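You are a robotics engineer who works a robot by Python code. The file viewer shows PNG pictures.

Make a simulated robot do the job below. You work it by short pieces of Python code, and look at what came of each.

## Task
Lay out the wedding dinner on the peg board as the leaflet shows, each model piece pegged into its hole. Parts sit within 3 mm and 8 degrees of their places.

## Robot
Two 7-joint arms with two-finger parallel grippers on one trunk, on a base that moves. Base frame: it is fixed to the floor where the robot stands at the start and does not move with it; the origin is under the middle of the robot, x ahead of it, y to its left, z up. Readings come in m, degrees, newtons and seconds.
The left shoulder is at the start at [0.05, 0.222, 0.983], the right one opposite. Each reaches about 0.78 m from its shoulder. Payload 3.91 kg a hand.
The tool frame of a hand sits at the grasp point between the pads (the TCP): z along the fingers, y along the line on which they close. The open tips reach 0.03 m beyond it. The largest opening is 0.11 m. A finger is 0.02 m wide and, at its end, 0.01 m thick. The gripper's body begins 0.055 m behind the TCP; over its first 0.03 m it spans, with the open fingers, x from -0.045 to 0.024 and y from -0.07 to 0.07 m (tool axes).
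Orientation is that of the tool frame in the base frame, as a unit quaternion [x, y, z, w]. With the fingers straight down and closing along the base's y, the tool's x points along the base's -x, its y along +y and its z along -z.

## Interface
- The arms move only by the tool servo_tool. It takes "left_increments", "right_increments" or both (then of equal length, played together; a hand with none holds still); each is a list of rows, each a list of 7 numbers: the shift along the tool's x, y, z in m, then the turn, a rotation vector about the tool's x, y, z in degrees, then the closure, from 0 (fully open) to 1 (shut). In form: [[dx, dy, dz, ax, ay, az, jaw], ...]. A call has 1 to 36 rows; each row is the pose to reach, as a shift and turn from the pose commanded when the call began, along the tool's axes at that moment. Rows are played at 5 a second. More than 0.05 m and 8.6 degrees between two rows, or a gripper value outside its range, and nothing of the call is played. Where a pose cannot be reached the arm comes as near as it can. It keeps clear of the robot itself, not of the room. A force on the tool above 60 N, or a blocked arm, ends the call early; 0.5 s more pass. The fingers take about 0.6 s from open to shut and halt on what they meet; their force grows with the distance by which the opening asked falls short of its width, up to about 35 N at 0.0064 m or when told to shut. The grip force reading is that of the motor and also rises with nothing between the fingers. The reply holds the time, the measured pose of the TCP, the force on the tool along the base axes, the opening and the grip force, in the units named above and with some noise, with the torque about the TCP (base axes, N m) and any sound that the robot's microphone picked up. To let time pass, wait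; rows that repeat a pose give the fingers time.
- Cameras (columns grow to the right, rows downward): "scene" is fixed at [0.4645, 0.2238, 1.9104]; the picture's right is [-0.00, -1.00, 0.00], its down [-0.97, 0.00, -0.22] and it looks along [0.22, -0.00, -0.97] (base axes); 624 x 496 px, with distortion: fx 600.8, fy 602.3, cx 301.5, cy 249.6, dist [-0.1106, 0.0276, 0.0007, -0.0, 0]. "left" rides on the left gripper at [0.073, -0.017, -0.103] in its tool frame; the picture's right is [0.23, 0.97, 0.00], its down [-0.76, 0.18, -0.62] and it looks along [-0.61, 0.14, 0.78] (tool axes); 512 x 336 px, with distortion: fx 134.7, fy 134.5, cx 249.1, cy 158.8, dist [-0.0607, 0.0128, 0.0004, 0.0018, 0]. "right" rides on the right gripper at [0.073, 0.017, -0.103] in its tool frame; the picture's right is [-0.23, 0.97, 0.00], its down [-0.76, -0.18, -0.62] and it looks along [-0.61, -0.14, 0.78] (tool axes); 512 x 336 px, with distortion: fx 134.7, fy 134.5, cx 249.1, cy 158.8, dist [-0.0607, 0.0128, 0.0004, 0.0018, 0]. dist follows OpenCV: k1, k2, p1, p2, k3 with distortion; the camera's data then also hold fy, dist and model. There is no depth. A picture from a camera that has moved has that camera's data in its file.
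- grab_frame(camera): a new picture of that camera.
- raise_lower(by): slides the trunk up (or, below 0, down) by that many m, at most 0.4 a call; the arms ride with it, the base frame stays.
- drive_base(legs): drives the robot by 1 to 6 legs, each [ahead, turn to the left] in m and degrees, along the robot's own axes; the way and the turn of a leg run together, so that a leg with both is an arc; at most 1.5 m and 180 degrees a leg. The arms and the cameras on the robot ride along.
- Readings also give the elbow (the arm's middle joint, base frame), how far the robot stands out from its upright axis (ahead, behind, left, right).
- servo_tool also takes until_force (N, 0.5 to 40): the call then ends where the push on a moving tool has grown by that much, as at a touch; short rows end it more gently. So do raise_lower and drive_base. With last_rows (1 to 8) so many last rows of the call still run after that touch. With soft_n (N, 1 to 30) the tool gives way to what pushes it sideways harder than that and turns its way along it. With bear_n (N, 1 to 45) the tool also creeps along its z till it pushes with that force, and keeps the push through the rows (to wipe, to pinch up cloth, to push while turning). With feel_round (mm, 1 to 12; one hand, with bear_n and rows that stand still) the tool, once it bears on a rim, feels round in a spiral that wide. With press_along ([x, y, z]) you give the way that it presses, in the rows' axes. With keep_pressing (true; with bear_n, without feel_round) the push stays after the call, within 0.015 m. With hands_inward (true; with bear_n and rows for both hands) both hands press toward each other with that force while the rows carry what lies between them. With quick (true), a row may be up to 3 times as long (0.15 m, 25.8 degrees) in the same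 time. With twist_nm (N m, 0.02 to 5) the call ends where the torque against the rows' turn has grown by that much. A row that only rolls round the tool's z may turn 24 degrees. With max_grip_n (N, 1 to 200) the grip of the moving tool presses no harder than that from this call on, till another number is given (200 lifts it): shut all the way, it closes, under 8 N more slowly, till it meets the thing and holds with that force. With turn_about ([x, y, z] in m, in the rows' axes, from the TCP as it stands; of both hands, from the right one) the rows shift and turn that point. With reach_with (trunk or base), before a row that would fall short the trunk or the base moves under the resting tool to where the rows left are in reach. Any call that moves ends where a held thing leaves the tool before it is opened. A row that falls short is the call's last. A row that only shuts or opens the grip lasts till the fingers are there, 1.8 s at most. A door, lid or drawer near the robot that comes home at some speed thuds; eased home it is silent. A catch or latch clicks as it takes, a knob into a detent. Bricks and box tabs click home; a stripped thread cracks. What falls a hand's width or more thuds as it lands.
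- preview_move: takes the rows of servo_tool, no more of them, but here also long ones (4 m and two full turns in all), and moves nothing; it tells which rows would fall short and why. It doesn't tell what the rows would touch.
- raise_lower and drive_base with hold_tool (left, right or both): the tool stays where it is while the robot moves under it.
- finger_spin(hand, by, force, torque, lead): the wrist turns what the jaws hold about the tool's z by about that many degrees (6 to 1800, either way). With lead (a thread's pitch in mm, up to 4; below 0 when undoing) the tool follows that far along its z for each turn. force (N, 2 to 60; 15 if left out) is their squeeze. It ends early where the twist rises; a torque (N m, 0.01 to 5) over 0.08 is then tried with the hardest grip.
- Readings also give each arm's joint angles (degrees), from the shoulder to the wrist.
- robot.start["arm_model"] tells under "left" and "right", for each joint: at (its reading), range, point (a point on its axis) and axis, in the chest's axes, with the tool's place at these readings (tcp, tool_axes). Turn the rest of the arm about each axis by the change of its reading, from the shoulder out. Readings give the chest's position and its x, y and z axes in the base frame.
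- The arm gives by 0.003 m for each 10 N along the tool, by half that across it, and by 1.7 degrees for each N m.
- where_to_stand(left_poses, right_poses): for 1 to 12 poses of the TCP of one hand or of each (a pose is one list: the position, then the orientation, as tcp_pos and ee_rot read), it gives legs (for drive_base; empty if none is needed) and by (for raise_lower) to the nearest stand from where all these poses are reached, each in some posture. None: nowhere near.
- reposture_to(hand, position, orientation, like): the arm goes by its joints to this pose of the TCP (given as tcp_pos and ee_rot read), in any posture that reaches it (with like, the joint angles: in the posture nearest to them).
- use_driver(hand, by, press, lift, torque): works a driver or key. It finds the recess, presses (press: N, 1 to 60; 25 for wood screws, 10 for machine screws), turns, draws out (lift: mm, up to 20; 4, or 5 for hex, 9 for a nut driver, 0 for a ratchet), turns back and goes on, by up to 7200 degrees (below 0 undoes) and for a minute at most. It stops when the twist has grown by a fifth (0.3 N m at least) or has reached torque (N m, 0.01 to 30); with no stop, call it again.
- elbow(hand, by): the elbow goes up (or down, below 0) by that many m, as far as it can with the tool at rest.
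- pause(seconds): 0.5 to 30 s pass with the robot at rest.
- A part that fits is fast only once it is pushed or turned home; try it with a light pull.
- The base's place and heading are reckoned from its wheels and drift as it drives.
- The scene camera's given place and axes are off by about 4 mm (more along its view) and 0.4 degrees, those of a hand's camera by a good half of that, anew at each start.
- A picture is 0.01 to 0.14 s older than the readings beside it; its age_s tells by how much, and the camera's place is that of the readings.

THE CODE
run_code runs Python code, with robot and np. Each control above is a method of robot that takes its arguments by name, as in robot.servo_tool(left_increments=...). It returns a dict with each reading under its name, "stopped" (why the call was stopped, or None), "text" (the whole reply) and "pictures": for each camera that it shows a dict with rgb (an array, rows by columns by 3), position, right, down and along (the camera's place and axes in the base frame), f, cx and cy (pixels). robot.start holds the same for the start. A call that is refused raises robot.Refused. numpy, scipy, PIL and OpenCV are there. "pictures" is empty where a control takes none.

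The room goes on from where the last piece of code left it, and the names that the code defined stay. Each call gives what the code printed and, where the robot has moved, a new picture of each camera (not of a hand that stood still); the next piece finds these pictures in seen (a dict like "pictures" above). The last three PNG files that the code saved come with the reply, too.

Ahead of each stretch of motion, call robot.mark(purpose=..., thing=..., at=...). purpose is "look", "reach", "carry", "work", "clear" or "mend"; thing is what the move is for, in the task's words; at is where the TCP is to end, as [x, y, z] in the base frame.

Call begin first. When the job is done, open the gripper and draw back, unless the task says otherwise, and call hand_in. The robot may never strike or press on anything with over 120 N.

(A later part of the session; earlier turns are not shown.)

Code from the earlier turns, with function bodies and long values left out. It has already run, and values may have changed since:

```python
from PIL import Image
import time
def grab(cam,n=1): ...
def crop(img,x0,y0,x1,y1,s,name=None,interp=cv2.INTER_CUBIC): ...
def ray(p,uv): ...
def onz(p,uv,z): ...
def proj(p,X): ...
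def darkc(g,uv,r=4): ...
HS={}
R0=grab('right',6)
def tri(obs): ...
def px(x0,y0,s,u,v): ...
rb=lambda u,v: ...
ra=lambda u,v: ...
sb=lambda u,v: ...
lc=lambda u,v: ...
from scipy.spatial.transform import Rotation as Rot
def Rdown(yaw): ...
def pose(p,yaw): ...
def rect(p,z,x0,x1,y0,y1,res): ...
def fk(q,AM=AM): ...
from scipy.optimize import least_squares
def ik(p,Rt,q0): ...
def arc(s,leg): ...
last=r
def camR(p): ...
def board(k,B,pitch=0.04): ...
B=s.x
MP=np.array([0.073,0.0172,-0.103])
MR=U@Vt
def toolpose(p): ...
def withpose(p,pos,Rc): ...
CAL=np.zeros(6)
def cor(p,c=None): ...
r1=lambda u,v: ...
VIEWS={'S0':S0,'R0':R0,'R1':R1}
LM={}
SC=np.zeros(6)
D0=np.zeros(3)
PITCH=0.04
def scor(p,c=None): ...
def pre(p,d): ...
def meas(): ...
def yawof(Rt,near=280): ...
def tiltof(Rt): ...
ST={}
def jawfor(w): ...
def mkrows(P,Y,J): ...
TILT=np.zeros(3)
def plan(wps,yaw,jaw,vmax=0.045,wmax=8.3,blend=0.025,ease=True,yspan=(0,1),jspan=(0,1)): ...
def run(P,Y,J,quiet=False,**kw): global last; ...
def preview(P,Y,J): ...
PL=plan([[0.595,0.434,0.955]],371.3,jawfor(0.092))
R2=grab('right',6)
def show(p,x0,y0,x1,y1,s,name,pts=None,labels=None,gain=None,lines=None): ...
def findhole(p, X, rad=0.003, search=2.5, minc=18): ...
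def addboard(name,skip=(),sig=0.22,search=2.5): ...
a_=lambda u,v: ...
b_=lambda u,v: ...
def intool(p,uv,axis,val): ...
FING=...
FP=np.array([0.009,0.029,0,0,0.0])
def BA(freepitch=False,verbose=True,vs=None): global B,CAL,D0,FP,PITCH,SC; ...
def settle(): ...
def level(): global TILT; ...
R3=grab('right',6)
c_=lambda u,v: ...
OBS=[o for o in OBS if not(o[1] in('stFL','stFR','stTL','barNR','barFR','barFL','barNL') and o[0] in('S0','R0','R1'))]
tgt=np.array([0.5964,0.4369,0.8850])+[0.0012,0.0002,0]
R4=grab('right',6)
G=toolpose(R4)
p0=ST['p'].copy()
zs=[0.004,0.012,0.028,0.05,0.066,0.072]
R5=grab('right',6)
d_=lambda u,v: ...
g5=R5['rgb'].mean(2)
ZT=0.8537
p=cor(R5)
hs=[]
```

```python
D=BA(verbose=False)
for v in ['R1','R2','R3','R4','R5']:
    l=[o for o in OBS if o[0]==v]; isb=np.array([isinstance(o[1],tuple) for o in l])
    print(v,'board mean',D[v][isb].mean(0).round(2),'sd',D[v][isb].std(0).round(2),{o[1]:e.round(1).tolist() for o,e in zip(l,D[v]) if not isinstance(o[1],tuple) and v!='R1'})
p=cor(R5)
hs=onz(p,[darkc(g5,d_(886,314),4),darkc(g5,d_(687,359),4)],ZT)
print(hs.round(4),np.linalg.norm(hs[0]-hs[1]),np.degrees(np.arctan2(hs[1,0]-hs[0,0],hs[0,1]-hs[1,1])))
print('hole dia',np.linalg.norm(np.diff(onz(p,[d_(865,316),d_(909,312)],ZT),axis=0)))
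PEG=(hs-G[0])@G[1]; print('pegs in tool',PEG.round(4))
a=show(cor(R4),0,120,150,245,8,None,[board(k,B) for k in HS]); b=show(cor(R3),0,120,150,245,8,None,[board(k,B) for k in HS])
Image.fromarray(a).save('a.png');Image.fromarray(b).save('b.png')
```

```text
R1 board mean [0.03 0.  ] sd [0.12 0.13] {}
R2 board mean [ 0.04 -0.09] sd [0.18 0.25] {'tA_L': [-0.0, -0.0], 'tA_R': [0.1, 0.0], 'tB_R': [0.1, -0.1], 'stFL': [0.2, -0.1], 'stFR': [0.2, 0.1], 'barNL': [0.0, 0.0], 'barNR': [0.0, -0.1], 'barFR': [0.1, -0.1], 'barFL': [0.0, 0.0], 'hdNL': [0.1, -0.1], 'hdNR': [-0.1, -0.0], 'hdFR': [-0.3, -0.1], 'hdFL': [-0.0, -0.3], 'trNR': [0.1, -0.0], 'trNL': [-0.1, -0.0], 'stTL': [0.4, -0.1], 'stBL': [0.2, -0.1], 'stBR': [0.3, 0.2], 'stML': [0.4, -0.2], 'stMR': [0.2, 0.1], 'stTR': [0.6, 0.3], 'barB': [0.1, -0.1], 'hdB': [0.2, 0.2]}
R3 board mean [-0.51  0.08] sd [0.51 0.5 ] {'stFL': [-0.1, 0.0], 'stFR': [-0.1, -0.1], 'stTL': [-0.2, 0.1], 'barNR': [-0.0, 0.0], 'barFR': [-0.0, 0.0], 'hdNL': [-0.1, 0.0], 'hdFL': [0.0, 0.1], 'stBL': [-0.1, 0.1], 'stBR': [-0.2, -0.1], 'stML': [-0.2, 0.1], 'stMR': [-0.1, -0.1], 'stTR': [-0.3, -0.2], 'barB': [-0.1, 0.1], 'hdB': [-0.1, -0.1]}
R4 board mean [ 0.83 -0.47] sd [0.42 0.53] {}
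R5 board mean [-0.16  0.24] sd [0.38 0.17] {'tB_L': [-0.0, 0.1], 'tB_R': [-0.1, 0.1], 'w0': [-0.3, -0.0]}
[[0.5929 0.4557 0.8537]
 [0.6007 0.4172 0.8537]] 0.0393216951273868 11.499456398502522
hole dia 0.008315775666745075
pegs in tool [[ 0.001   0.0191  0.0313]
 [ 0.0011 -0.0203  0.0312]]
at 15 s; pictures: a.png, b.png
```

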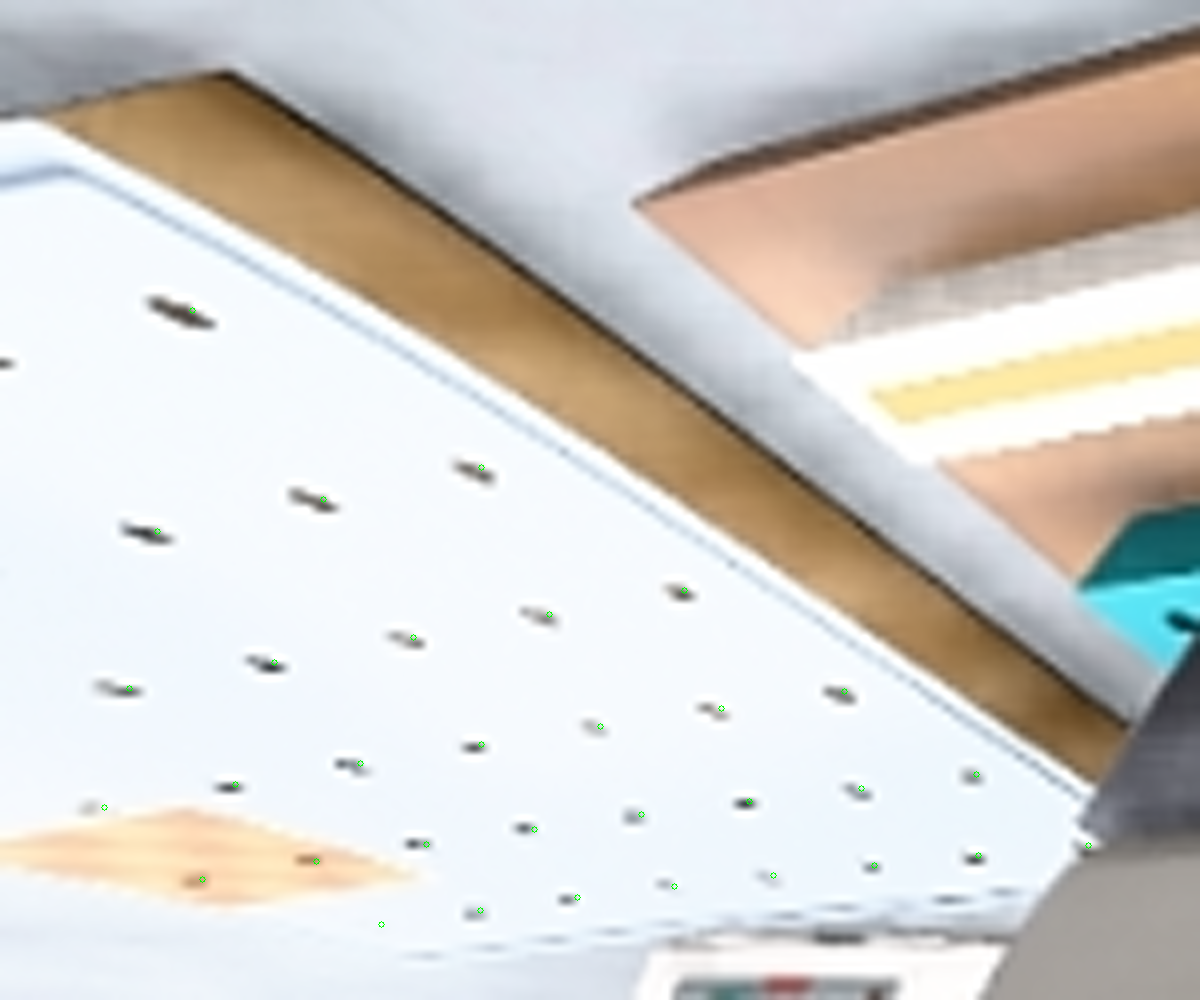

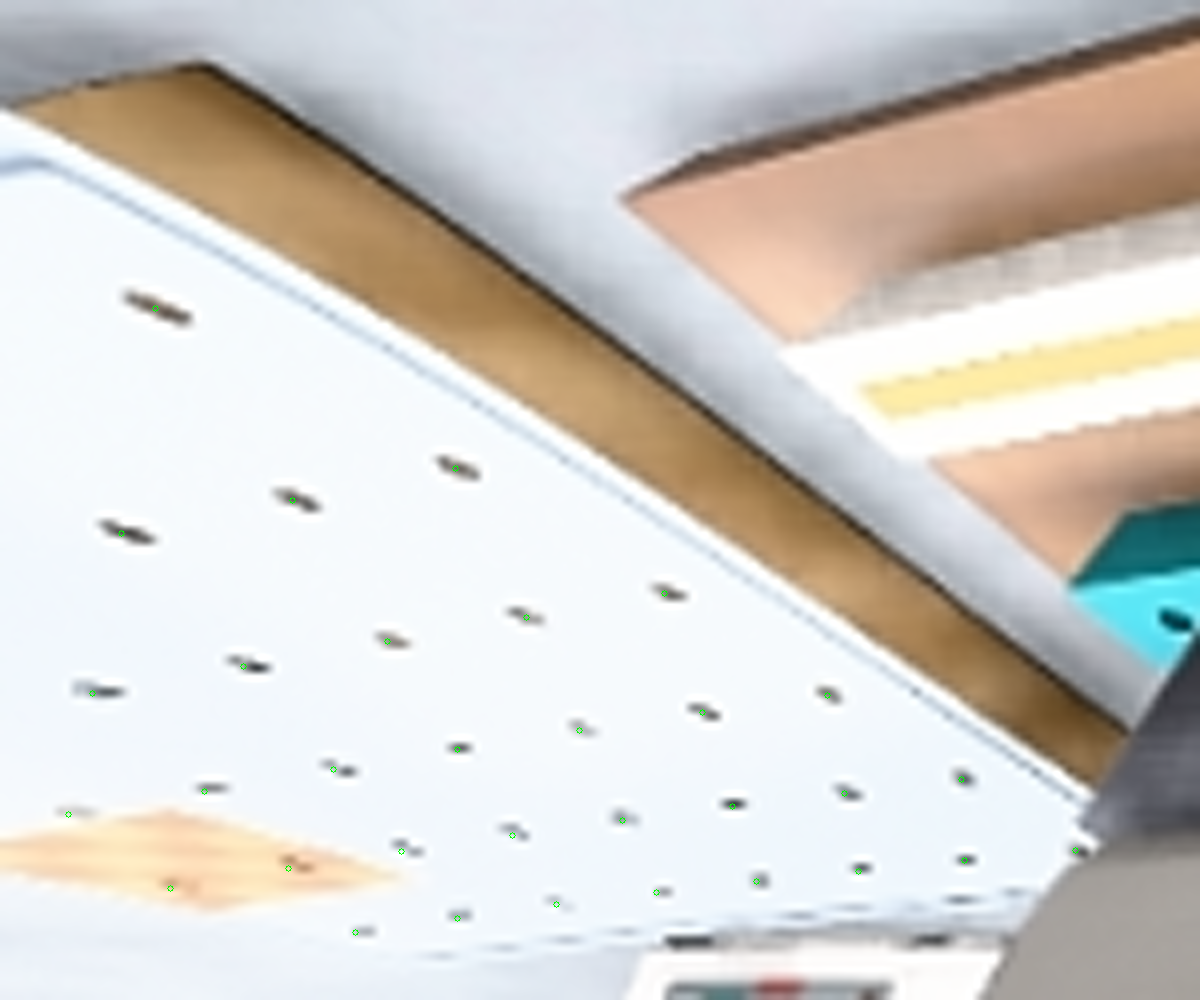

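```python
def cmdview(p,pos=None,Rt=None):
    pos=ST['p'] if pos is None else pos; Rt=ST['R'] if Rt is None else Rt
    return withpose(p,pos+Rt@(MP+CAL[:3]),Rt@Rot.from_rotvec(CAL[3:]).as_matrix()@MR)
R5['cmd']=(ST['p'].copy(),ST['R'].copy()); R4['cmd']=(p0.copy(),ST['R'].copy()); R2['cmd']=(np.array([0.595,0.434,0.955]),Rdown(371.3).as_matrix())
p=cmdview(R5); uvh=[darkc(g5,d_(886,314),4),darkc(g5,d_(687,359),4)]
for z in (0.8537,0.850):
    hs=onz(p,uvh,z); print(z,((hs-p0)@ST['R']).round(4),np.linalg.norm(hs[0]-hs[1]))
hs=onz(p,uvh,0.8515); PEG=(hs-p0)@ST['R']
def placepose(pegs,holes,yawnear):
    pegs=np.atleast_2d(pegs); holes=np.atleast_2d(holes); yaw=yawnear
    if len(pegs)==2:
        a=Rdown(yaw).apply(pegs[1]-pegs[0]); b=holes[1]-holes[0]
        if a[:2]@b[:2]<0: b=-b
        yaw+=np.degrees(np.arctan2(a[0]*b[1]-a[1]*b[0],a[:2]@b[:2]))
    return holes.mean(0)-(Rot.from_rotvec(TILT)*Rdown(yaw)).apply(pegs.mean(0)),yaw
tp,ty=placepose(PEG,[board((6,0),B),board((7,0),B)],191.5); print(tp,ty,np.degrees(TILT))
LOG=[]
_run=run
def run(P,Y,J,**kw):
    r=_run(P,Y,J,**kw); LOG.append(dict(cmd=ST['p'].copy(),R=ST['R'].copy(),m=ST['m'],Rm=ST['Rm'],tcp=np.array(r['right_tcp_pos']),q=r['right_ee_rot'],F=r['right_force'],j=r['right_joint angles'],stop=r['stopped'],t=r['t'])); return r
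def view(name,n=6):
    p=grab('right',n); p['cmd']=(ST['p'].copy(),ST['R'].copy()); VIEWS[name]=p; return p
hov=np.r_[tp[:2],0.957]
PL=plan([hov],ty,ST['jaw']); txt=preview(*PL); print(len(PL[0]),txt); print(preview(*plan([tp],ty,ST['jaw'])))
if 'every row' in txt:
    run(*PL); print(last['right_joint angles'],last['right_elbow'],last['chest position'],last['right_tcp_pos'])
    R6=view('R6'); show(cor(R6),100,20,420,200,5,'a.png',[board(k,B) for k in HS]);
```

```text
0.8537 [[ 0.0014  0.0181  0.0313]
 [ 0.0015 -0.0212  0.0314]] 0.03935361246182842
0.85 [[ 0.0002  0.0182  0.035 ]
 [ 0.0002 -0.0219  0.0351]] 0.04006343800538893
[ 0.87092294 -0.08301441  0.88685543] 191.62369379754642 [-0.17535848  0.13436791  0.        ]
24 every row is in reach
every row is in reach
t 19.8 tcp [ 0.8698 -0.0829  0.9589] err mm [-1.1  0.1  1.9] yaw 191.55 tilt [-0.22 -0.31] F [-0.1, 0.2, -0.6] T [0.0, 0.03, 0.04] open 0.0666 grip 33.1 | stop: None
    ["right joints allow a turn about the tool's z of: [190.0, -140.0]"]
[112.7, 89.7, -97.3, 34.9, -103.1, 98.9, -23.2] [0.5964, -0.006, 1.1083] [0.1818, 0.3183, 1.1027] [0.8698, -0.0818, 0.9586]
at 20 s; pictures: scene, right, a.png
```

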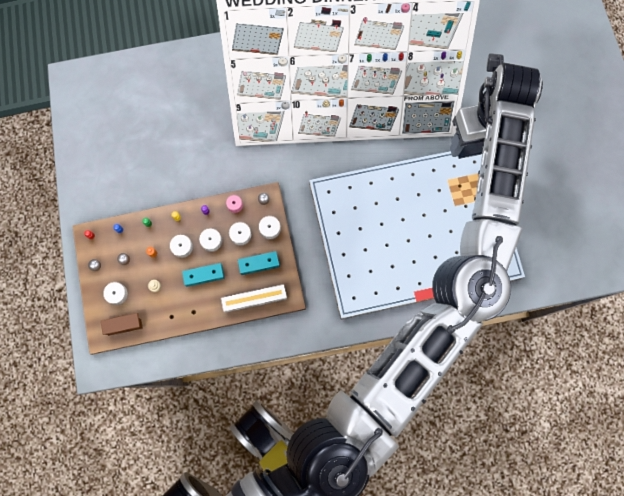

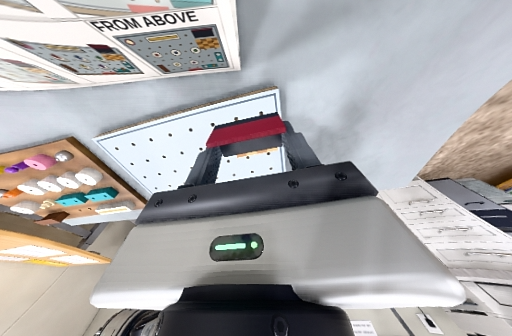

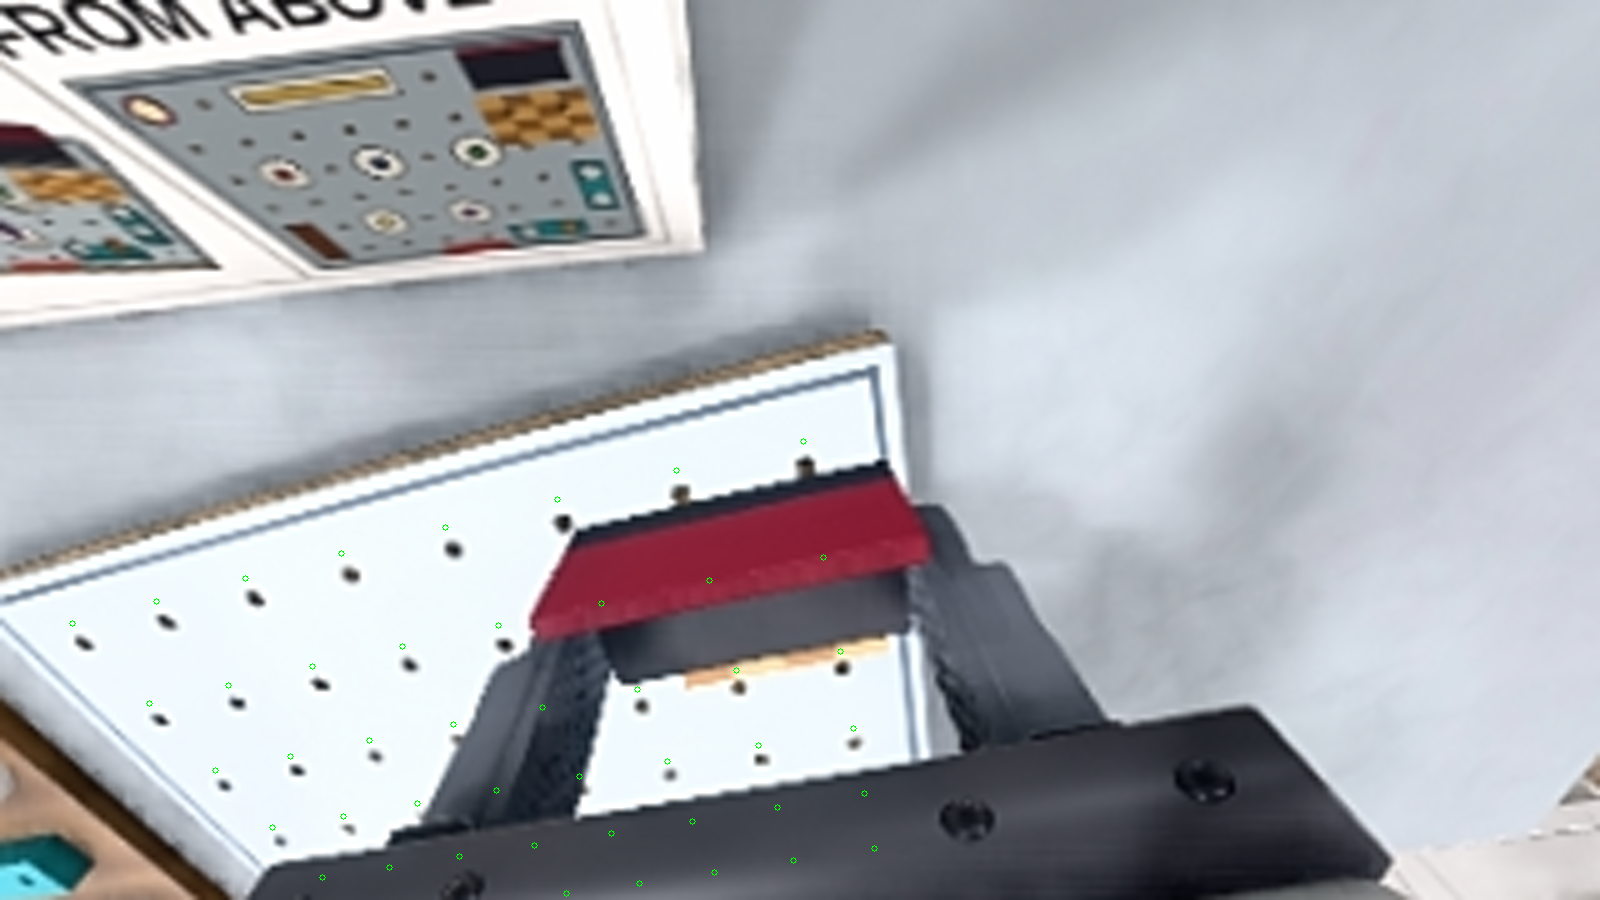

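```python
e_=lambda u,v:px(100,20,5,u,v); g6=R6['rgb'].mean(2)
seed={(0,0):(84,643),(1,0):(166,622),(2,0):(255,598),(3,0):(351,574),(4,0):(453,549),(0,1):(160,719),(1,1):(237,703),(2,1):(320,684),(3,1):(409,664),(0,2):(224,784),(1,2):(297,770),(2,2):(375,756),(5,2):(642,706),(5,3):(670,774),(6,3):(761,759),(7,3):(854,743),(0,3):(280,840)}
for k,v in seed.items(): OBS.append(('R6',k,darkc(g6,e_(*v),3),0.2))
for k,v in {(5,0):(563,522),(6,0):(681,493),(7,0):(805,466),(4,1):(505,645),(6,2):(739,688),(7,2):(842,668)}.items(): OBS.append(('R6',k,e_(*v),0.35))
DV={}
def BA(freepitch=False,verbose=True):
    global CAL,SC,D0,B,PITCH,FP
    keys=[k for k in LM if any(o[1]==k for o in OBS)]; idx={k:i for i,k in enumerate(keys)}
    byv={v:[o for o in OBS if o[0]==v] for v in VIEWS}
    byv={v:(l,np.array([o[2] for o in l]),np.array([o[3] for o in l])[:,None]) for v,l in byv.items() if l}
    hv=[v for v in byv if v[0]=='R']; vi={v:i for i,v in enumerate(hv)}; nv=len(hv); o0=25+6*nv
    pre_={}
    for v,(l,uv,sg) in byv.items():
        isb=np.array([isinstance(o[1],tuple) for o in l]); ij=np.array([o[1] if isinstance(o[1],tuple) else (0,0) for o in l],float); li=np.array([0 if isinstance(o[1],tuple) else idx[o[1]] for o in l])
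        pre_[v]=(isb,ij,li,toolpose(VIEWS[v]) if v[0]=='R' else None)
    def f(x,det=False):
        cal,sc,d0,b,pt,fp=x[:6],x[6:12],x[12:15],x[15:19],x[19],x[20:25]; dv=x[25:o0].reshape(-1,6); L=x[o0:].reshape(-1,3); out=[]; D={}
        a=np.radians(b[3]); ev=np.array([np.cos(a),np.sin(a),0]); eu=np.array([np.sin(a),-np.cos(a),0]); Rc=Rot.from_rotvec(cal[3:]).as_matrix()@MR
        dR=Rot.from_rotvec(dv[:,3:]).as_matrix()
        for v,(l,uv,sg) in byv.items():
            p=VIEWS[v]; isb,ij,li,tp=pre_[v]
            if v[0]=='S': p=scor(p,sc)
            else:
                p=withpose(p,tp[0]+dv[vi[v],:3]+tp[1]@(MP+cal[:3]),dR[vi[v]]@tp[1]@Rc)
                if v=='R0': p=pre(p,d0)
            X=np.where(isb[:,None],b[:3]+(ij[:,:1]-3.5)*pt*eu+(2.5-ij[:,1:])*pt*ev,L[li])
            e=proj(p,X)-uv; D[v]=e; out.append((e/sg).ravel())
        p=withpose(R0,MP+cal[:3],Rc)
        e=proj(p,[[fp[2]+sx*fp[0],fp[3]+sy*(w/2+fp[4]),fp[1]] for _,_,sx,sy,w in FING])-np.array([o[1] for o in FING]); D['fing']=e; out.append(e.ravel()/0.6)
        if det: return D
        out=[np.sign(o)*np.sqrt(8*(np.sqrt(1+o*o/4)-1)) for o in out]
        out+= [cal[:3]/0.0023,cal[3:]/np.radians(0.25),sc[:3]/[0.02,0.02,0.008],sc[3:]/np.radians([0.5,0.5,2]),d0/[0.02,0.02,0.04],[(pt-0.04)/(0.001 if freepitch else 1e-5)],(L-L0_).ravel()/0.05,(fp-[0.009,0.029,0,0,0])/[0.002,0.0015,0.0007,0.0004,0.0005],(dv/([0.0005]*3+[np.radians(0.12)]*3)).ravel()]
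        return np.concatenate(out)
    L0_=np.array([LM[k] for k in keys])
    x0=np.r_[CAL,SC,D0,B,PITCH,FP,np.ravel([DV.get(v,np.zeros(6)) for v in hv]),L0_.ravel()]
    s=least_squares(f,x0,x_scale='jac',max_nfev=15); x=s.x
    CAL,SC,D0,B,PITCH,FP=x[:6],x[6:12],x[12:15],x[15:19],x[19],x[20:25]
    for v in hv: DV[v]=x[25+6*vi[v]:31+6*vi[v]]
    for k in keys: LM[k]=x[o0+3*idx[k]:o0+3+3*idx[k]]
    if verbose:
        sd=np.sqrt(np.diag(np.linalg.pinv(s.jac.T@s.jac,rcond=1e-18)))
        print('CAL mm',(CAL[:3]*1e3).round(2),'deg',np.degrees(CAL[3:]).round(3),'+-',(sd[:3]*1e3).round(2),np.degrees(sd[3:6]).round(2),'FP',(FP*1e3).round(1))
        print('B',B.round(4),'+-',sd[15:19].round(4),'pitch',round(PITCH,5)); print({v:round(float(np.sqrt((e**2).mean())),2) for v,e in f(x,True).items()})
        for v in hv[-8:]: print(v,(DV[v][:3]*1e3).round(2),np.degrees(DV[v][3:]).round(2))
    return f(x,True)
def fit(v):
    p=cor(VIEWS[v]); d=DV.get(v,np.zeros(6)); return withpose(p,p['position']+d[:3],Rot.from_rotvec(d[3:]).as_matrix()@camR(p))
t=time.time(); BA(); print(time.time()-t)
for k,v in LM.items(): print(k,v.round(4),end='; ')
```

```text
CAL mm [-0.96 -0.2  -0.39] deg [-0.201 -0.093  0.048] +- [0.63 0.37 1.42] [0.05 0.06 0.12] FP [ 9.3 29.   0.5  0.2  0.4]
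B [ 0.7449  0.0153  0.8553 11.2426] +- [0.0006 0.0004 0.0014 0.1213] pitch 0.03999
{'S0': 0.26, 'R0': 0.22, 'R1': 0.31, 'R2': 0.17, 'R3': 0.38, 'R4': 0.45, 'R5': 0.26, 'R6': 0.09, 'fing': 0.39}
R0 [0.   0.   0.06] [ 0.04 -0.02 -0.  ]
R1 [-0.01  0.75  0.79] [0.05 0.01 0.07]
R2 [-0.33 -0.04 -0.01] [ 0.   -0.05 -0.02]
R3 [-0.15 -0.29 -0.2 ] [-0.13  0.01 -0.02]
R4 [ 0.14  0.06 -0.04] [0.04 0.07 0.  ]
R5 [ 0.03 -0.32 -0.11] [-0.07 -0.06  0.01]
R6 [ 0.32 -0.17 -0.48] [-0.16 -0.1  -0.05]
3.3130457401275635
tA_L [0.6607 0.4181 0.8701]; tA_R [0.6685 0.3788 0.87  ]; tB_L [0.6801 0.3199 0.8704]; tB_R [0.6876 0.2807 0.8704]; w0 [0.6339 0.5552 0.8708]; w1 [0.7179 0.4395 0.8695]; w2 [0.7282 0.3862 0.8702]; w3 [0.7382 0.3333 0.8705]; w4 [0.7486 0.2804 0.8711]; pink [0.799  0.3461 0.8548]; trNL [0.5275 0.5979 0.8558]; trNR [0.6038 0.2188 0.8498]; trFR [0.8378 0.2645 0.8515]; trFL [0.7652 0.6484 0.8446]; stTL [0.572  0.4666 0.8892]; stFL [0.6062 0.4731 0.8638]; stFR [0.6207 0.4069 0.8619]; barFL [0.5822 0.5735 0.8816]; barFR [0.5964 0.5116 0.8781]; barNR [0.5714 0.5046 0.8808]; barNL [0.559  0.5682 0.8814]; hdFL [0.6221 0.3654 0.8693]; hdFR [0.6442 0.256  0.8709]; hdNL [0.5984 0.3612 0.8695]; hdNR [0.6205 0.2511 0.869 ]; orange [0.7067 0.4922 0.8755]; cake [0.6464 0.4865 0.8669]; red [0.7407 0.6083 0.8732]; blue [0.7512 0.5557 0.8715]; yellow [0.7732 0.4507 0.8692]; purple [0.784  0.3975 0.8692]; stBL [0.5715 0.4655 0.853 ]; stBR [0.5854 0.3998 0.8524]; stML [0.5702 0.4649 0.8679]; stMR [0.5855 0.4    0.8622]; stTR [0.5857 0.3999 0.8905]; barB [0.5714 0.5063 0.855 ]; hdB [0.5966 0.3613 0.8556];
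at 20 s; pictures: none, as the robot has not moved
```

```python
def fittool(v):
    t,Rt=toolpose(VIEWS[v]); d=DV.get(v,np.zeros(6))
    Rf=Rot.from_rotvec(d[3:]).as_matrix()@Rt
    return t+d[:3]+Rt@(MP+CAL[:3])-Rf@(MP+CAL[:3]),Rf
def anchor(v):
    global TILT
    t,Rf=fittool(v); print('anchor shift mm',((t-ST['p'])*1e3).round(2),'turn',(Rot.from_matrix(Rf@ST['R'].T).as_rotvec(degrees=True)).round(2))
    ST.update(p=t,R=Rf,yaw=yawof(Rf,ST['yaw'])); TILT=np.zeros(3)
t5,Rf5=fittool('R5'); t4,Rf4=fittool('R4')
for z in (0.8537,0.852):
    hs=onz(fit('R5'),uvh,z); PEG=(hs-t5)@Rf5-R5['cmd'][1].T@np.array([0,0,-0.072]); print(z,PEG.round(4),((hs-t4)@Rf4).round(4),np.linalg.norm(hs[0]-hs[1]))
# in-hand check from the stage's own corners
f_=lambda u,v:px(150,70,8,u,v)
print(intool(R5,[f_(1021,338),f_(521,447)],2,0.0315).round(4),intool(R5,[f_(1032,370),f_(503,484),f_(1060,611),f_(597,697)],2,0.0222).round(4))
```

```text
0.8537 [[ 0.0026  0.0187  0.0312]
 [ 0.0029 -0.0209  0.0312]] [[ 0.002   0.0189  0.0311]
 [ 0.0024 -0.0207  0.0311]] 0.03964859692232014
0.852 [[ 0.002   0.0188  0.0329]
 [ 0.0024 -0.0212  0.0329]] [[ 0.0015  0.0189  0.0328]
 [ 0.0018 -0.021   0.0328]] 0.03997502131367886
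[[ 0.0199  0.0342  0.0315]
 [ 0.0206 -0.0328  0.0315]] [[ 0.0193  0.0339  0.0222]
 [ 0.0199 -0.0336  0.0222]
 [-0.0161  0.0343  0.0222]
 [-0.0156 -0.0335  0.0222]]
at 20 s; pictures: none, as the robot has not moved
```

```python
anchor('R6')
PEG=np.array([[0.0017,0.0203,0.0315],[0.0021,-0.0197,0.0315]])
tp,ty=placepose(PEG,[board((6,0),B),board((7,0),B)],191.5); print(tp,ty)
run(*plan([tp+[0,0,0.045],tp+[0,0,0.014]],ty,ST['jaw'],vmax=0.03,yspan=(0,0.5)))
R7=view('R7'); print(addboard('R7',skip=[(6,0),(7,0)])); BA(verbose=False)
t7,Rf7=fittool('R7'); print('peg - hole mm',((t7+PEG@Rf7.T-[board((7,0),B),board((6,0),B)])*1e3).round(2),B)
show(fit('R7'),60,60,360,210,5,'a.png',[board(k,B) for k in HS]);
```

```text
anchor shift mm [-0.57 -0.3   1.26] turn [-0.3  -0.02 -0.12]
[ 0.86447638 -0.08299669  0.88680381] 191.8154947707618
t 21.0 tcp [ 0.865  -0.081   0.9001] err mm [ 0.5  2.  -0.7] yaw 192.03 tilt [-0.29 -0.01] F [-0.4, -0.7, -0.6] T [-0.02, 0.01, 0.0] open 0.0666 grip 32.7 | stop: None
    ["right joints allow a turn about the tool's z of: [190.0, -150.0]"]
11
peg - hole mm [[ 0.69  1.71 12.96]
 [ 0.48  1.67 12.95]] [ 0.74486418  0.01532178  0.85543408 11.23851205]
at 21 s; pictures: scene, right, a.png
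```

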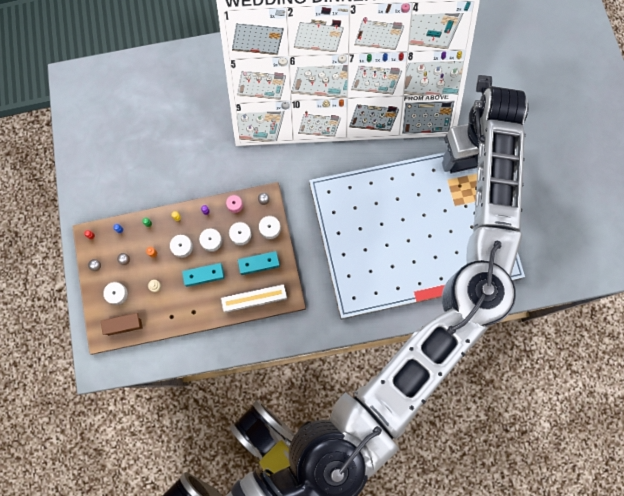

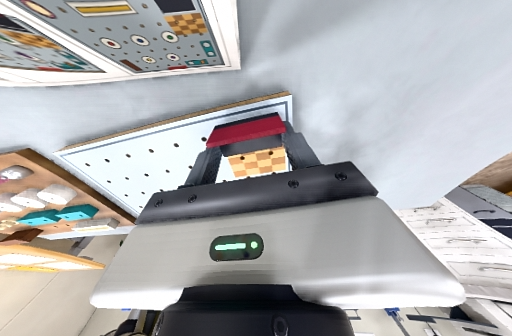

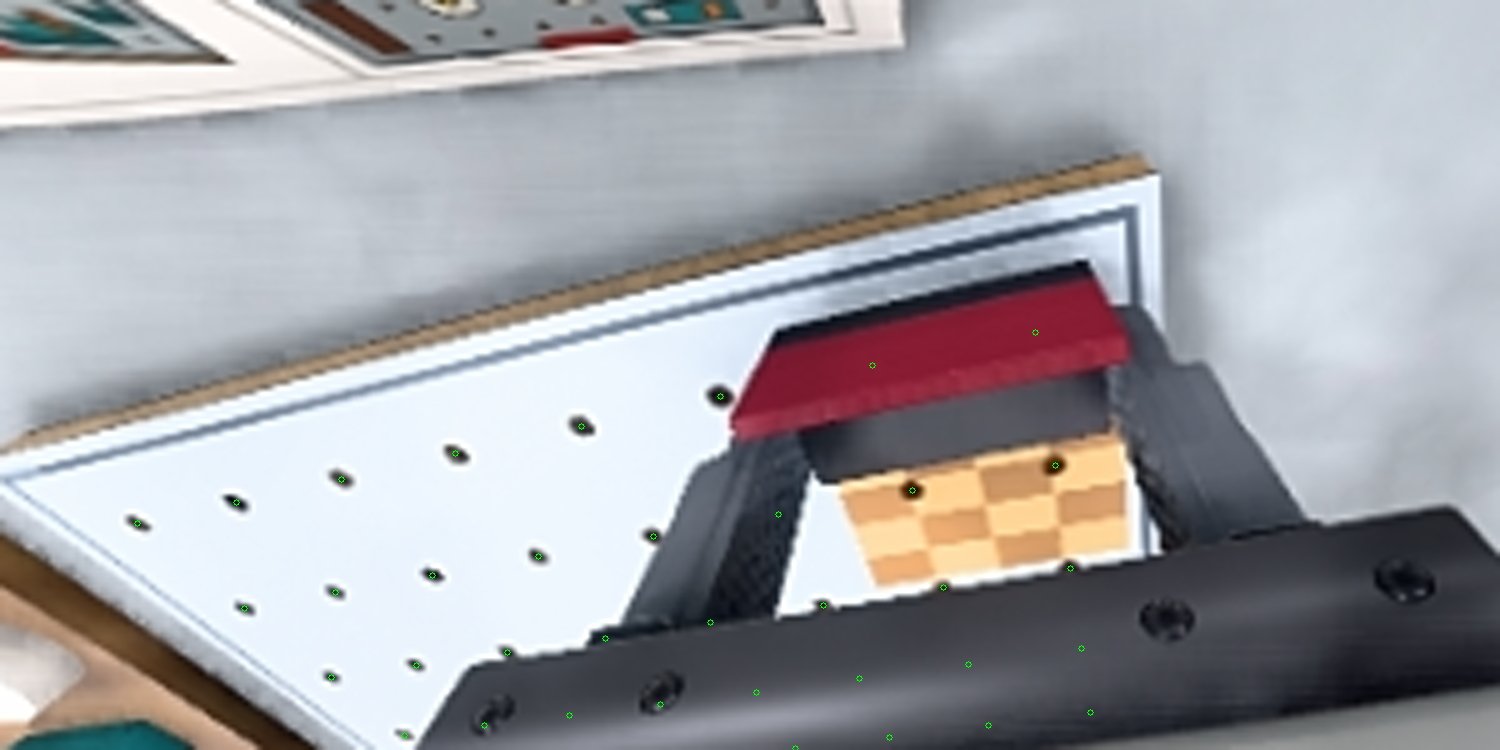

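```python
h_=lambda u,v:px(60,60,5,u,v); g7=R7['rgb'].mean(2)
for k,v in {(6,1):(912,490),(7,1):(1055,465),(5,0):(720,396)}.items(): OBS.append(('R7',k,darkc(g7,h_(*v),3) if k!=(5,0) else h_(*v),0.25))
BA(verbose=False); t7,Rf7=fittool('R7'); print('peg - hole mm',((t7+PEG@Rf7.T-[board((7,0),B),board((6,0),B)])*1e3).round(2))
anchor('R7'); tp,ty=placepose(PEG,[board((6,0),B),board((7,0),B)],191.5); print(tp,ty)
zs=[0.012,0.011,0.008,0.005,0.002,-0.001,-0.003]
run([tp+[0,0,z] for z in zs],[ty]*len(zs),[ST['jaw']]*len(zs),until_force=7)
R8=view('R8'); print(addboard('R8',skip=[(6,0),(7,0)])); BA(verbose=False)
t8,Rf8=fittool('R8'); print('peg - hole mm',((t8+PEG@Rf8.T-[board((7,0),B),board((6,0),B)])*1e3).round(2))
show(fit('R8'),160,80,330,190,8,'a.png',[board(k,B) for k in HS]);
```

```text
peg - hole mm [[ 0.75  1.6  13.1 ]
 [ 0.54  1.56 13.08]]
anchor shift mm [ 0.7   1.65 -0.78] turn [-0.07  0.25  0.31]
[ 0.86439651 -0.082958    0.8869217 ] 191.8141324157098
t 23.1 tcp [ 0.8629 -0.0837  0.8888] err mm [-1.5 -0.7  4.9] yaw 191.41 tilt [0.59 0.12] F [-1.3, 0.2, 2.6] T [0.03, -0.08, -0.03] open 0.0666 grip 32.7 | stop: stopped in row 7 (right hand): the force on the tool changed by as much as was asked; the commanded pose now lies on the row's line, as far along as the tool got
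    ["right joints allow a turn about the tool's z of: [190.0, -150.0]", "stopped in row 7 (right hand): the force on the tool changed by as much as was asked; the commanded pose now lies on the row's line, as far along as the tool got"]
13
peg - hole mm [[-0.62 -0.45  1.99]
 [-0.37 -0.4   1.93]]
at 23 s; pictures: scene, right, a.png
```

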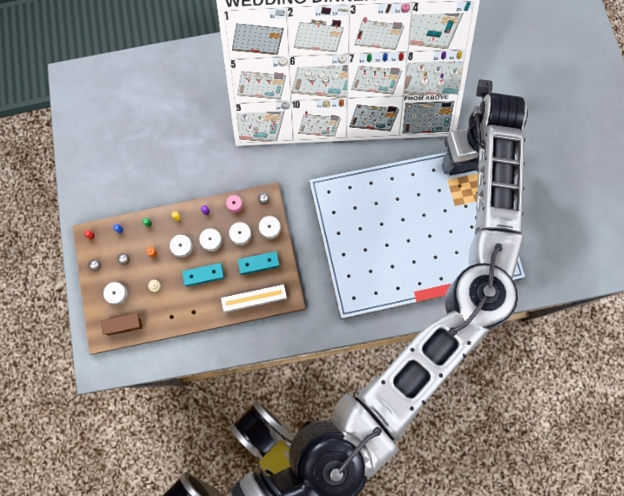

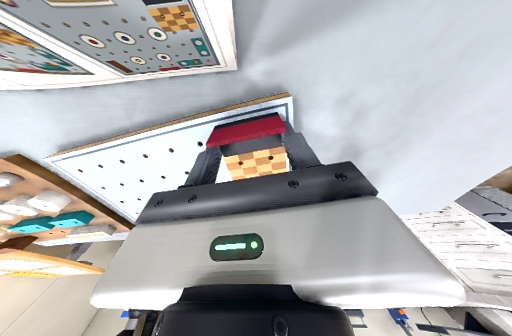

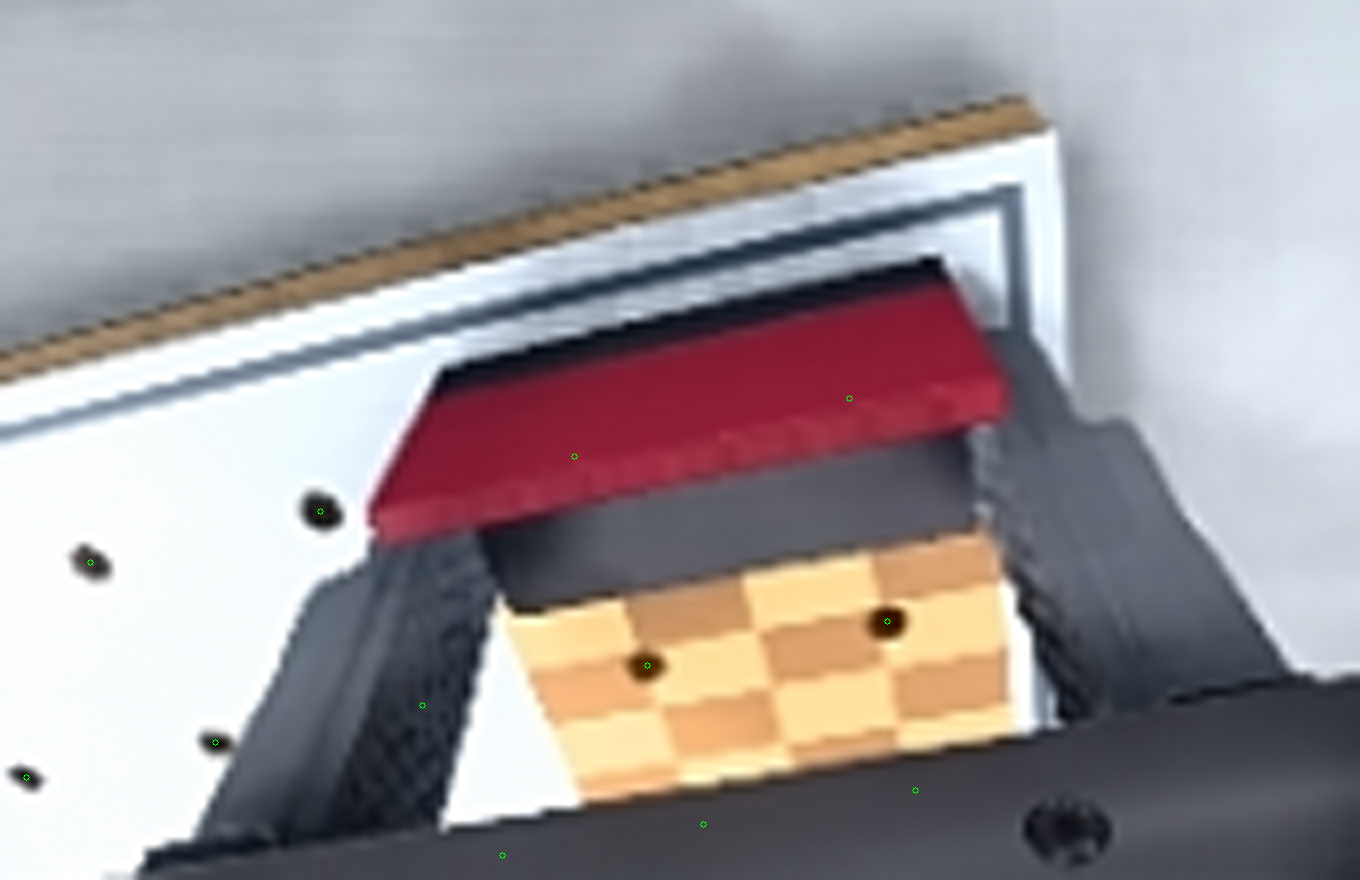

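```python
ST['p']=np.r_[ST['p'][:2],0.8880]
robot.mark(purpose='work',thing='stage: press home',at=[0.864,-0.083,0.887])
pp=np.r_[ST['p'][:2],0.8835]
run([pp+[0,0,0.002],pp,pp,pp],[ty]*4,[ST['jaw']]*4); print(last['right_tcp_pos'])
R9=view('R9'); print(addboard('R9',skip=[(6,0),(7,0)])); BA(verbose=False)
t9,Rf9=fittool('R9'); print('peg - hole mm',((t9+PEG@Rf9.T-[board((7,0),B),board((6,0),B)])*1e3).round(2))
show(fit('R9'),160,80,330,190,8,'a.png',[board(k,B) for k in HS]);
```

```text
t 23.9 tcp [ 0.8629 -0.0836  0.8886] err mm [-1.5 -0.7  5.1] yaw 191.36 tilt [0.61 0.15] F [-1.5, -1.8, 12.2] T [0.0, -0.18, 0.0] open 0.0666 grip 31.9 | stop: None
    ["right joints allow a turn about the tool's z of: [190.0, -150.0]"]
[0.8634, -0.0842, 0.8891]
13
peg - hole mm [[-0.74 -0.27  1.81]
 [-0.45 -0.21  1.77]]
at 24 s; pictures: scene, a.png
```

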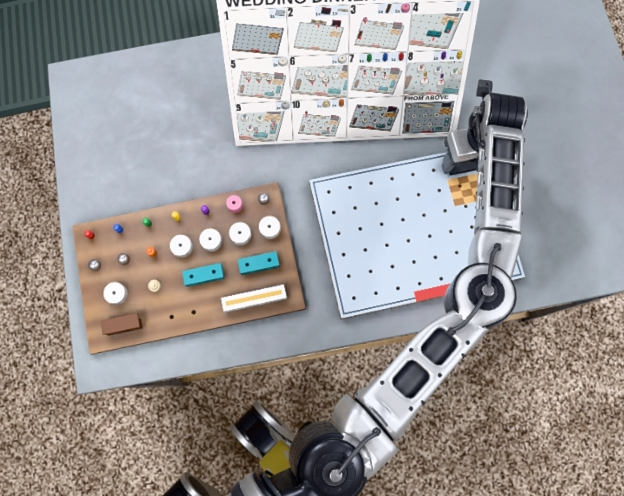

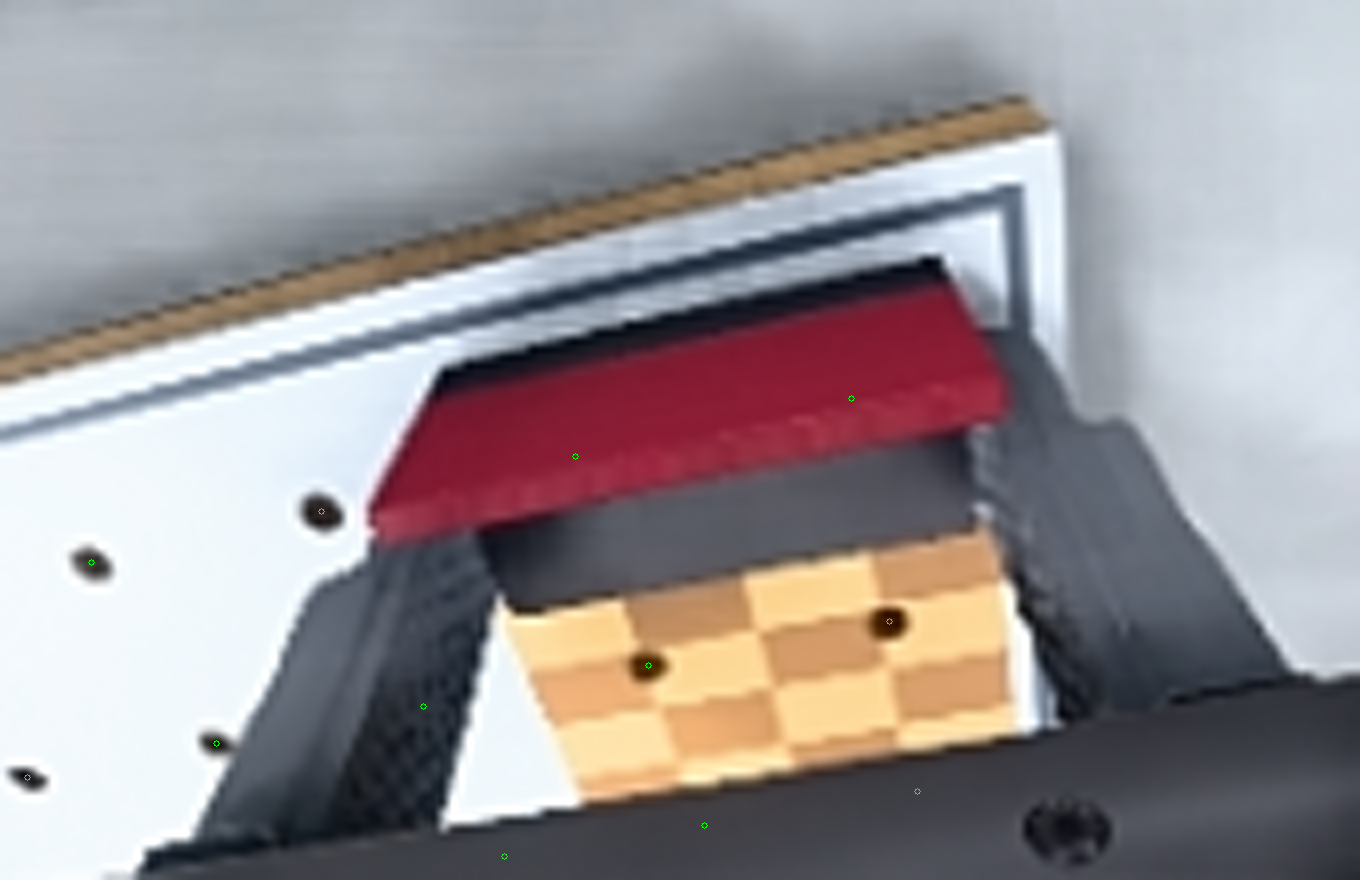

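```python
pp=np.r_[ST['p'][:2],0.8905]
run([pp-[0,0,0.003],pp,pp,pp],[ty]*4,[ST['jaw']]*4); print(last['right_tcp_pos'])
R10=view('R10'); print(addboard('R10',skip=[(6,0),(7,0)])); BA(verbose=False)
t9,Rf9=fittool('R10'); print('peg - hole mm',((t9+PEG@Rf9.T-[board((7,0),B),board((6,0),B)])*1e3).round(2))
```

```text
t 24.8 tcp [ 0.8621 -0.0839  0.8911] err mm [-2.3 -1.   0.6] yaw 191.52 tilt [0.25 0.1 ] F [1.2, 0.2, -0.3] T [0.0, -0.05, -0.01] open 0.0666 grip 32.2 | stop: None
    ["right joints allow a turn about the tool's z of: [190.0, -150.0]"]
[0.8624, -0.0835, 0.8903]
12
peg - hole mm [[-1.31 -0.44  3.43]
 [-1.06 -0.39  3.37]]
at 25 s; pictures: scene
```

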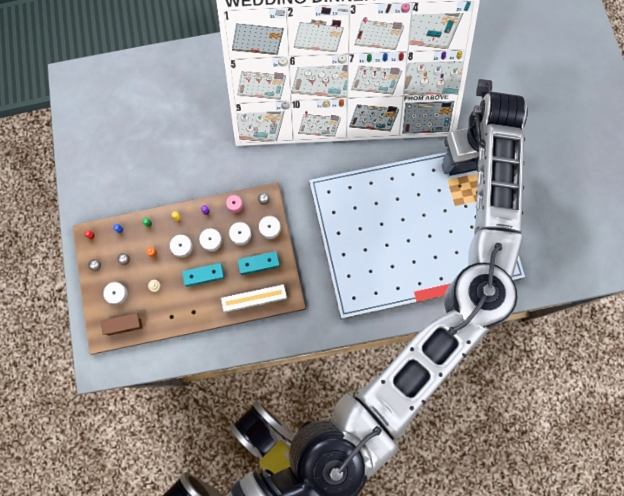

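```python
k_=lambda u,v:px(0,120,8,u,v)
def vert(p,top,bot,ztop=None,zbot=None):
    if ztop is not None: X=onz(p,top,ztop)[0]; s=least_squares(lambda z:proj(p,[X[0],X[1],z[0]])[0]-bot,[ztop-0.01]); return X,s.x[0],s.fun
    X=onz(p,bot,zbot)[0]; s=least_squares(lambda z:proj(p,[X[0],X[1],z[0]])[0]-top,[zbot+0.01]); return X,s.x[0],s.fun
for v,bt,bb,tt,tb in [('R4',k_(38,118),k_(228,69),k_(631,203),k_(712,160)),('R3',k_(-5,105),k_(203,61),k_(619,197),k_(700,154)),('R2',b_(562,127),b_(630,99),b_(870,180),b_(900,161))]:
    X,zb,e=vert(fit(v),bt,bb,ztop=B[2]); X2,zt_,e2=vert(fit(v),tt,tb,zbot=zb); print(v,'table z',round(zb,4),e.round(1),'tray top',round(zt_,4),e2.round(1),X2.round(4))
m_=lambda u,v:px(160,80,8,u,v)
print(vert(fit('R9'),m_(1057,126),m_(1026,94),ztop=B[2]))
for z in (B[2],B[2]+0.002,B[2]+0.004):
    c=onz(fit('R9'),[m_(941,257),m_(440,368)],z); print(z,np.linalg.norm(c[0]-c[1]),[np.round(((x-board((6.5,0),B))@np.array([[np.sin(np.radians(B[3])),np.cos(np.radians(B[3]))],[-np.cos(np.radians(B[3])),np.sin(np.radians(B[3]))],[0,0]]))*1e3,1) for x in c])
a=crop(R4['rgb'],200,105,300,165,12); b=crop(R9['rgb'],200,105,300,165,12); Image.fromarray(np.vstack([a,b])).save('a.png')
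```

```text
R4 table z 0.8386 [0.1 0.2] tray top 0.8523 [0.1 0.1] [0.6026 0.2199 0.8386]
R3 table z 0.8381 [-0.1 -0.4] tray top 0.8516 [-0. -0.] [0.6026 0.2193 0.8381]
R2 table z 0.8383 [0.1 0.3] tray top 0.8492 [-0.1 -0.1] [0.6036 0.2176 0.8383]
(array([ 0.90490589, -0.12614274,  0.8554277 ]), np.float64(0.8383723733831759), array([-0.25379434,  0.28257771]))
0.8554276951783716 0.0682392619323823 [array([34.3, 17. ]), array([-33.9,  17.3])]
0.8574276951783716 0.06724771197369955 [array([34.1, 17.7]), array([-33.2,  18. ])]
0.8594276951783716 0.0662561620150168 [array([33.8, 18.5]), array([-32.5,  18.8])]
at 25 s; pictures: a.png
```

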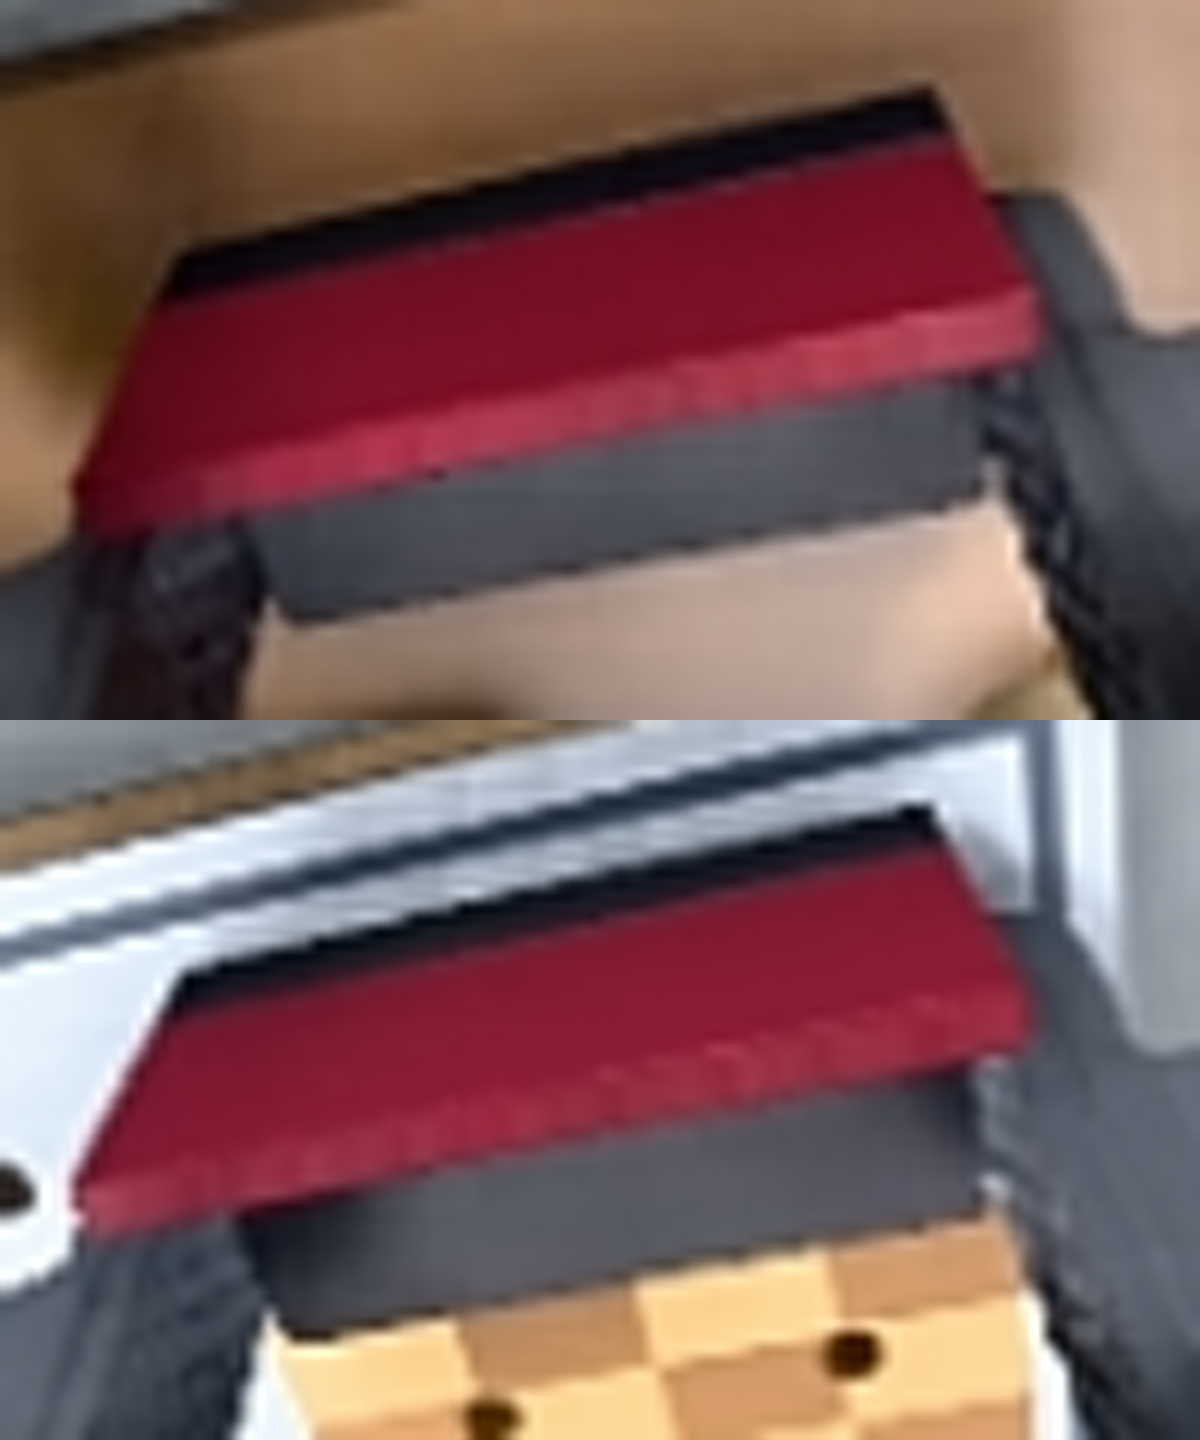

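```python
ZT=0.852; TIP=0.0317
pp=np.r_[ST['p'][:2]+[0.0007,0.0003],0.882]
run([pp+[0,0,0.004],pp,pp],[ty]*3,[ST['jaw']]*3)
HD=np.mean([LM[k] for k in('hdFL','hdFR','hdNL','hdNR')],0); print(HD)
robot.mark(purpose='clear',thing='stage',at=[0.864,-0.083,0.95])
pp=np.r_[pp[:2],0.889]
run([pp-[0,0,0.002],pp,pp+[0,0,0.002],pp+[0,0,0.02],pp+[0,0,0.048]],[ty]*5,[ST['jaw'],jawfor(0.082),jawfor(0.084),jawfor(0.084),jawfor(0.084)])
R11=view('R11'); print(addboard('R11',skip=[(6,0),(7,0)])); BA(verbose=False)
show(fit('R11'),160,70,330,180,8,'a.png',[board(k,B) for k in HS]);
```

```text
t 25.5 tcp [ 0.8629 -0.0826  0.8894] err mm [-2.2  0.1  7.4] yaw 191.38 tilt [ 0.85 -0.01] F [-4.3, -1.1, 15.8] T [0.03, -0.2, 0.05] open 0.0668 grip 32.7 | stop: None
    ["right joints allow a turn about the tool's z of: [190.0, -150.0]"]
[0.62104965 0.30821456 0.86985524]
t 27.0 tcp [ 0.8659 -0.0836  0.9386] err mm [ 0.8 -1.   1.6] yaw 191.64 tilt [0.42 0.13] F [0.8, 0.4, 0.1] T [0.01, 0.02, 0.03] open 0.0837 grip 0.1 | stop: None
    ["right joints allow a turn about the tool's z of: [190.0, -150.0]"]
16
at 27 s; pictures: scene, right, a.png
```

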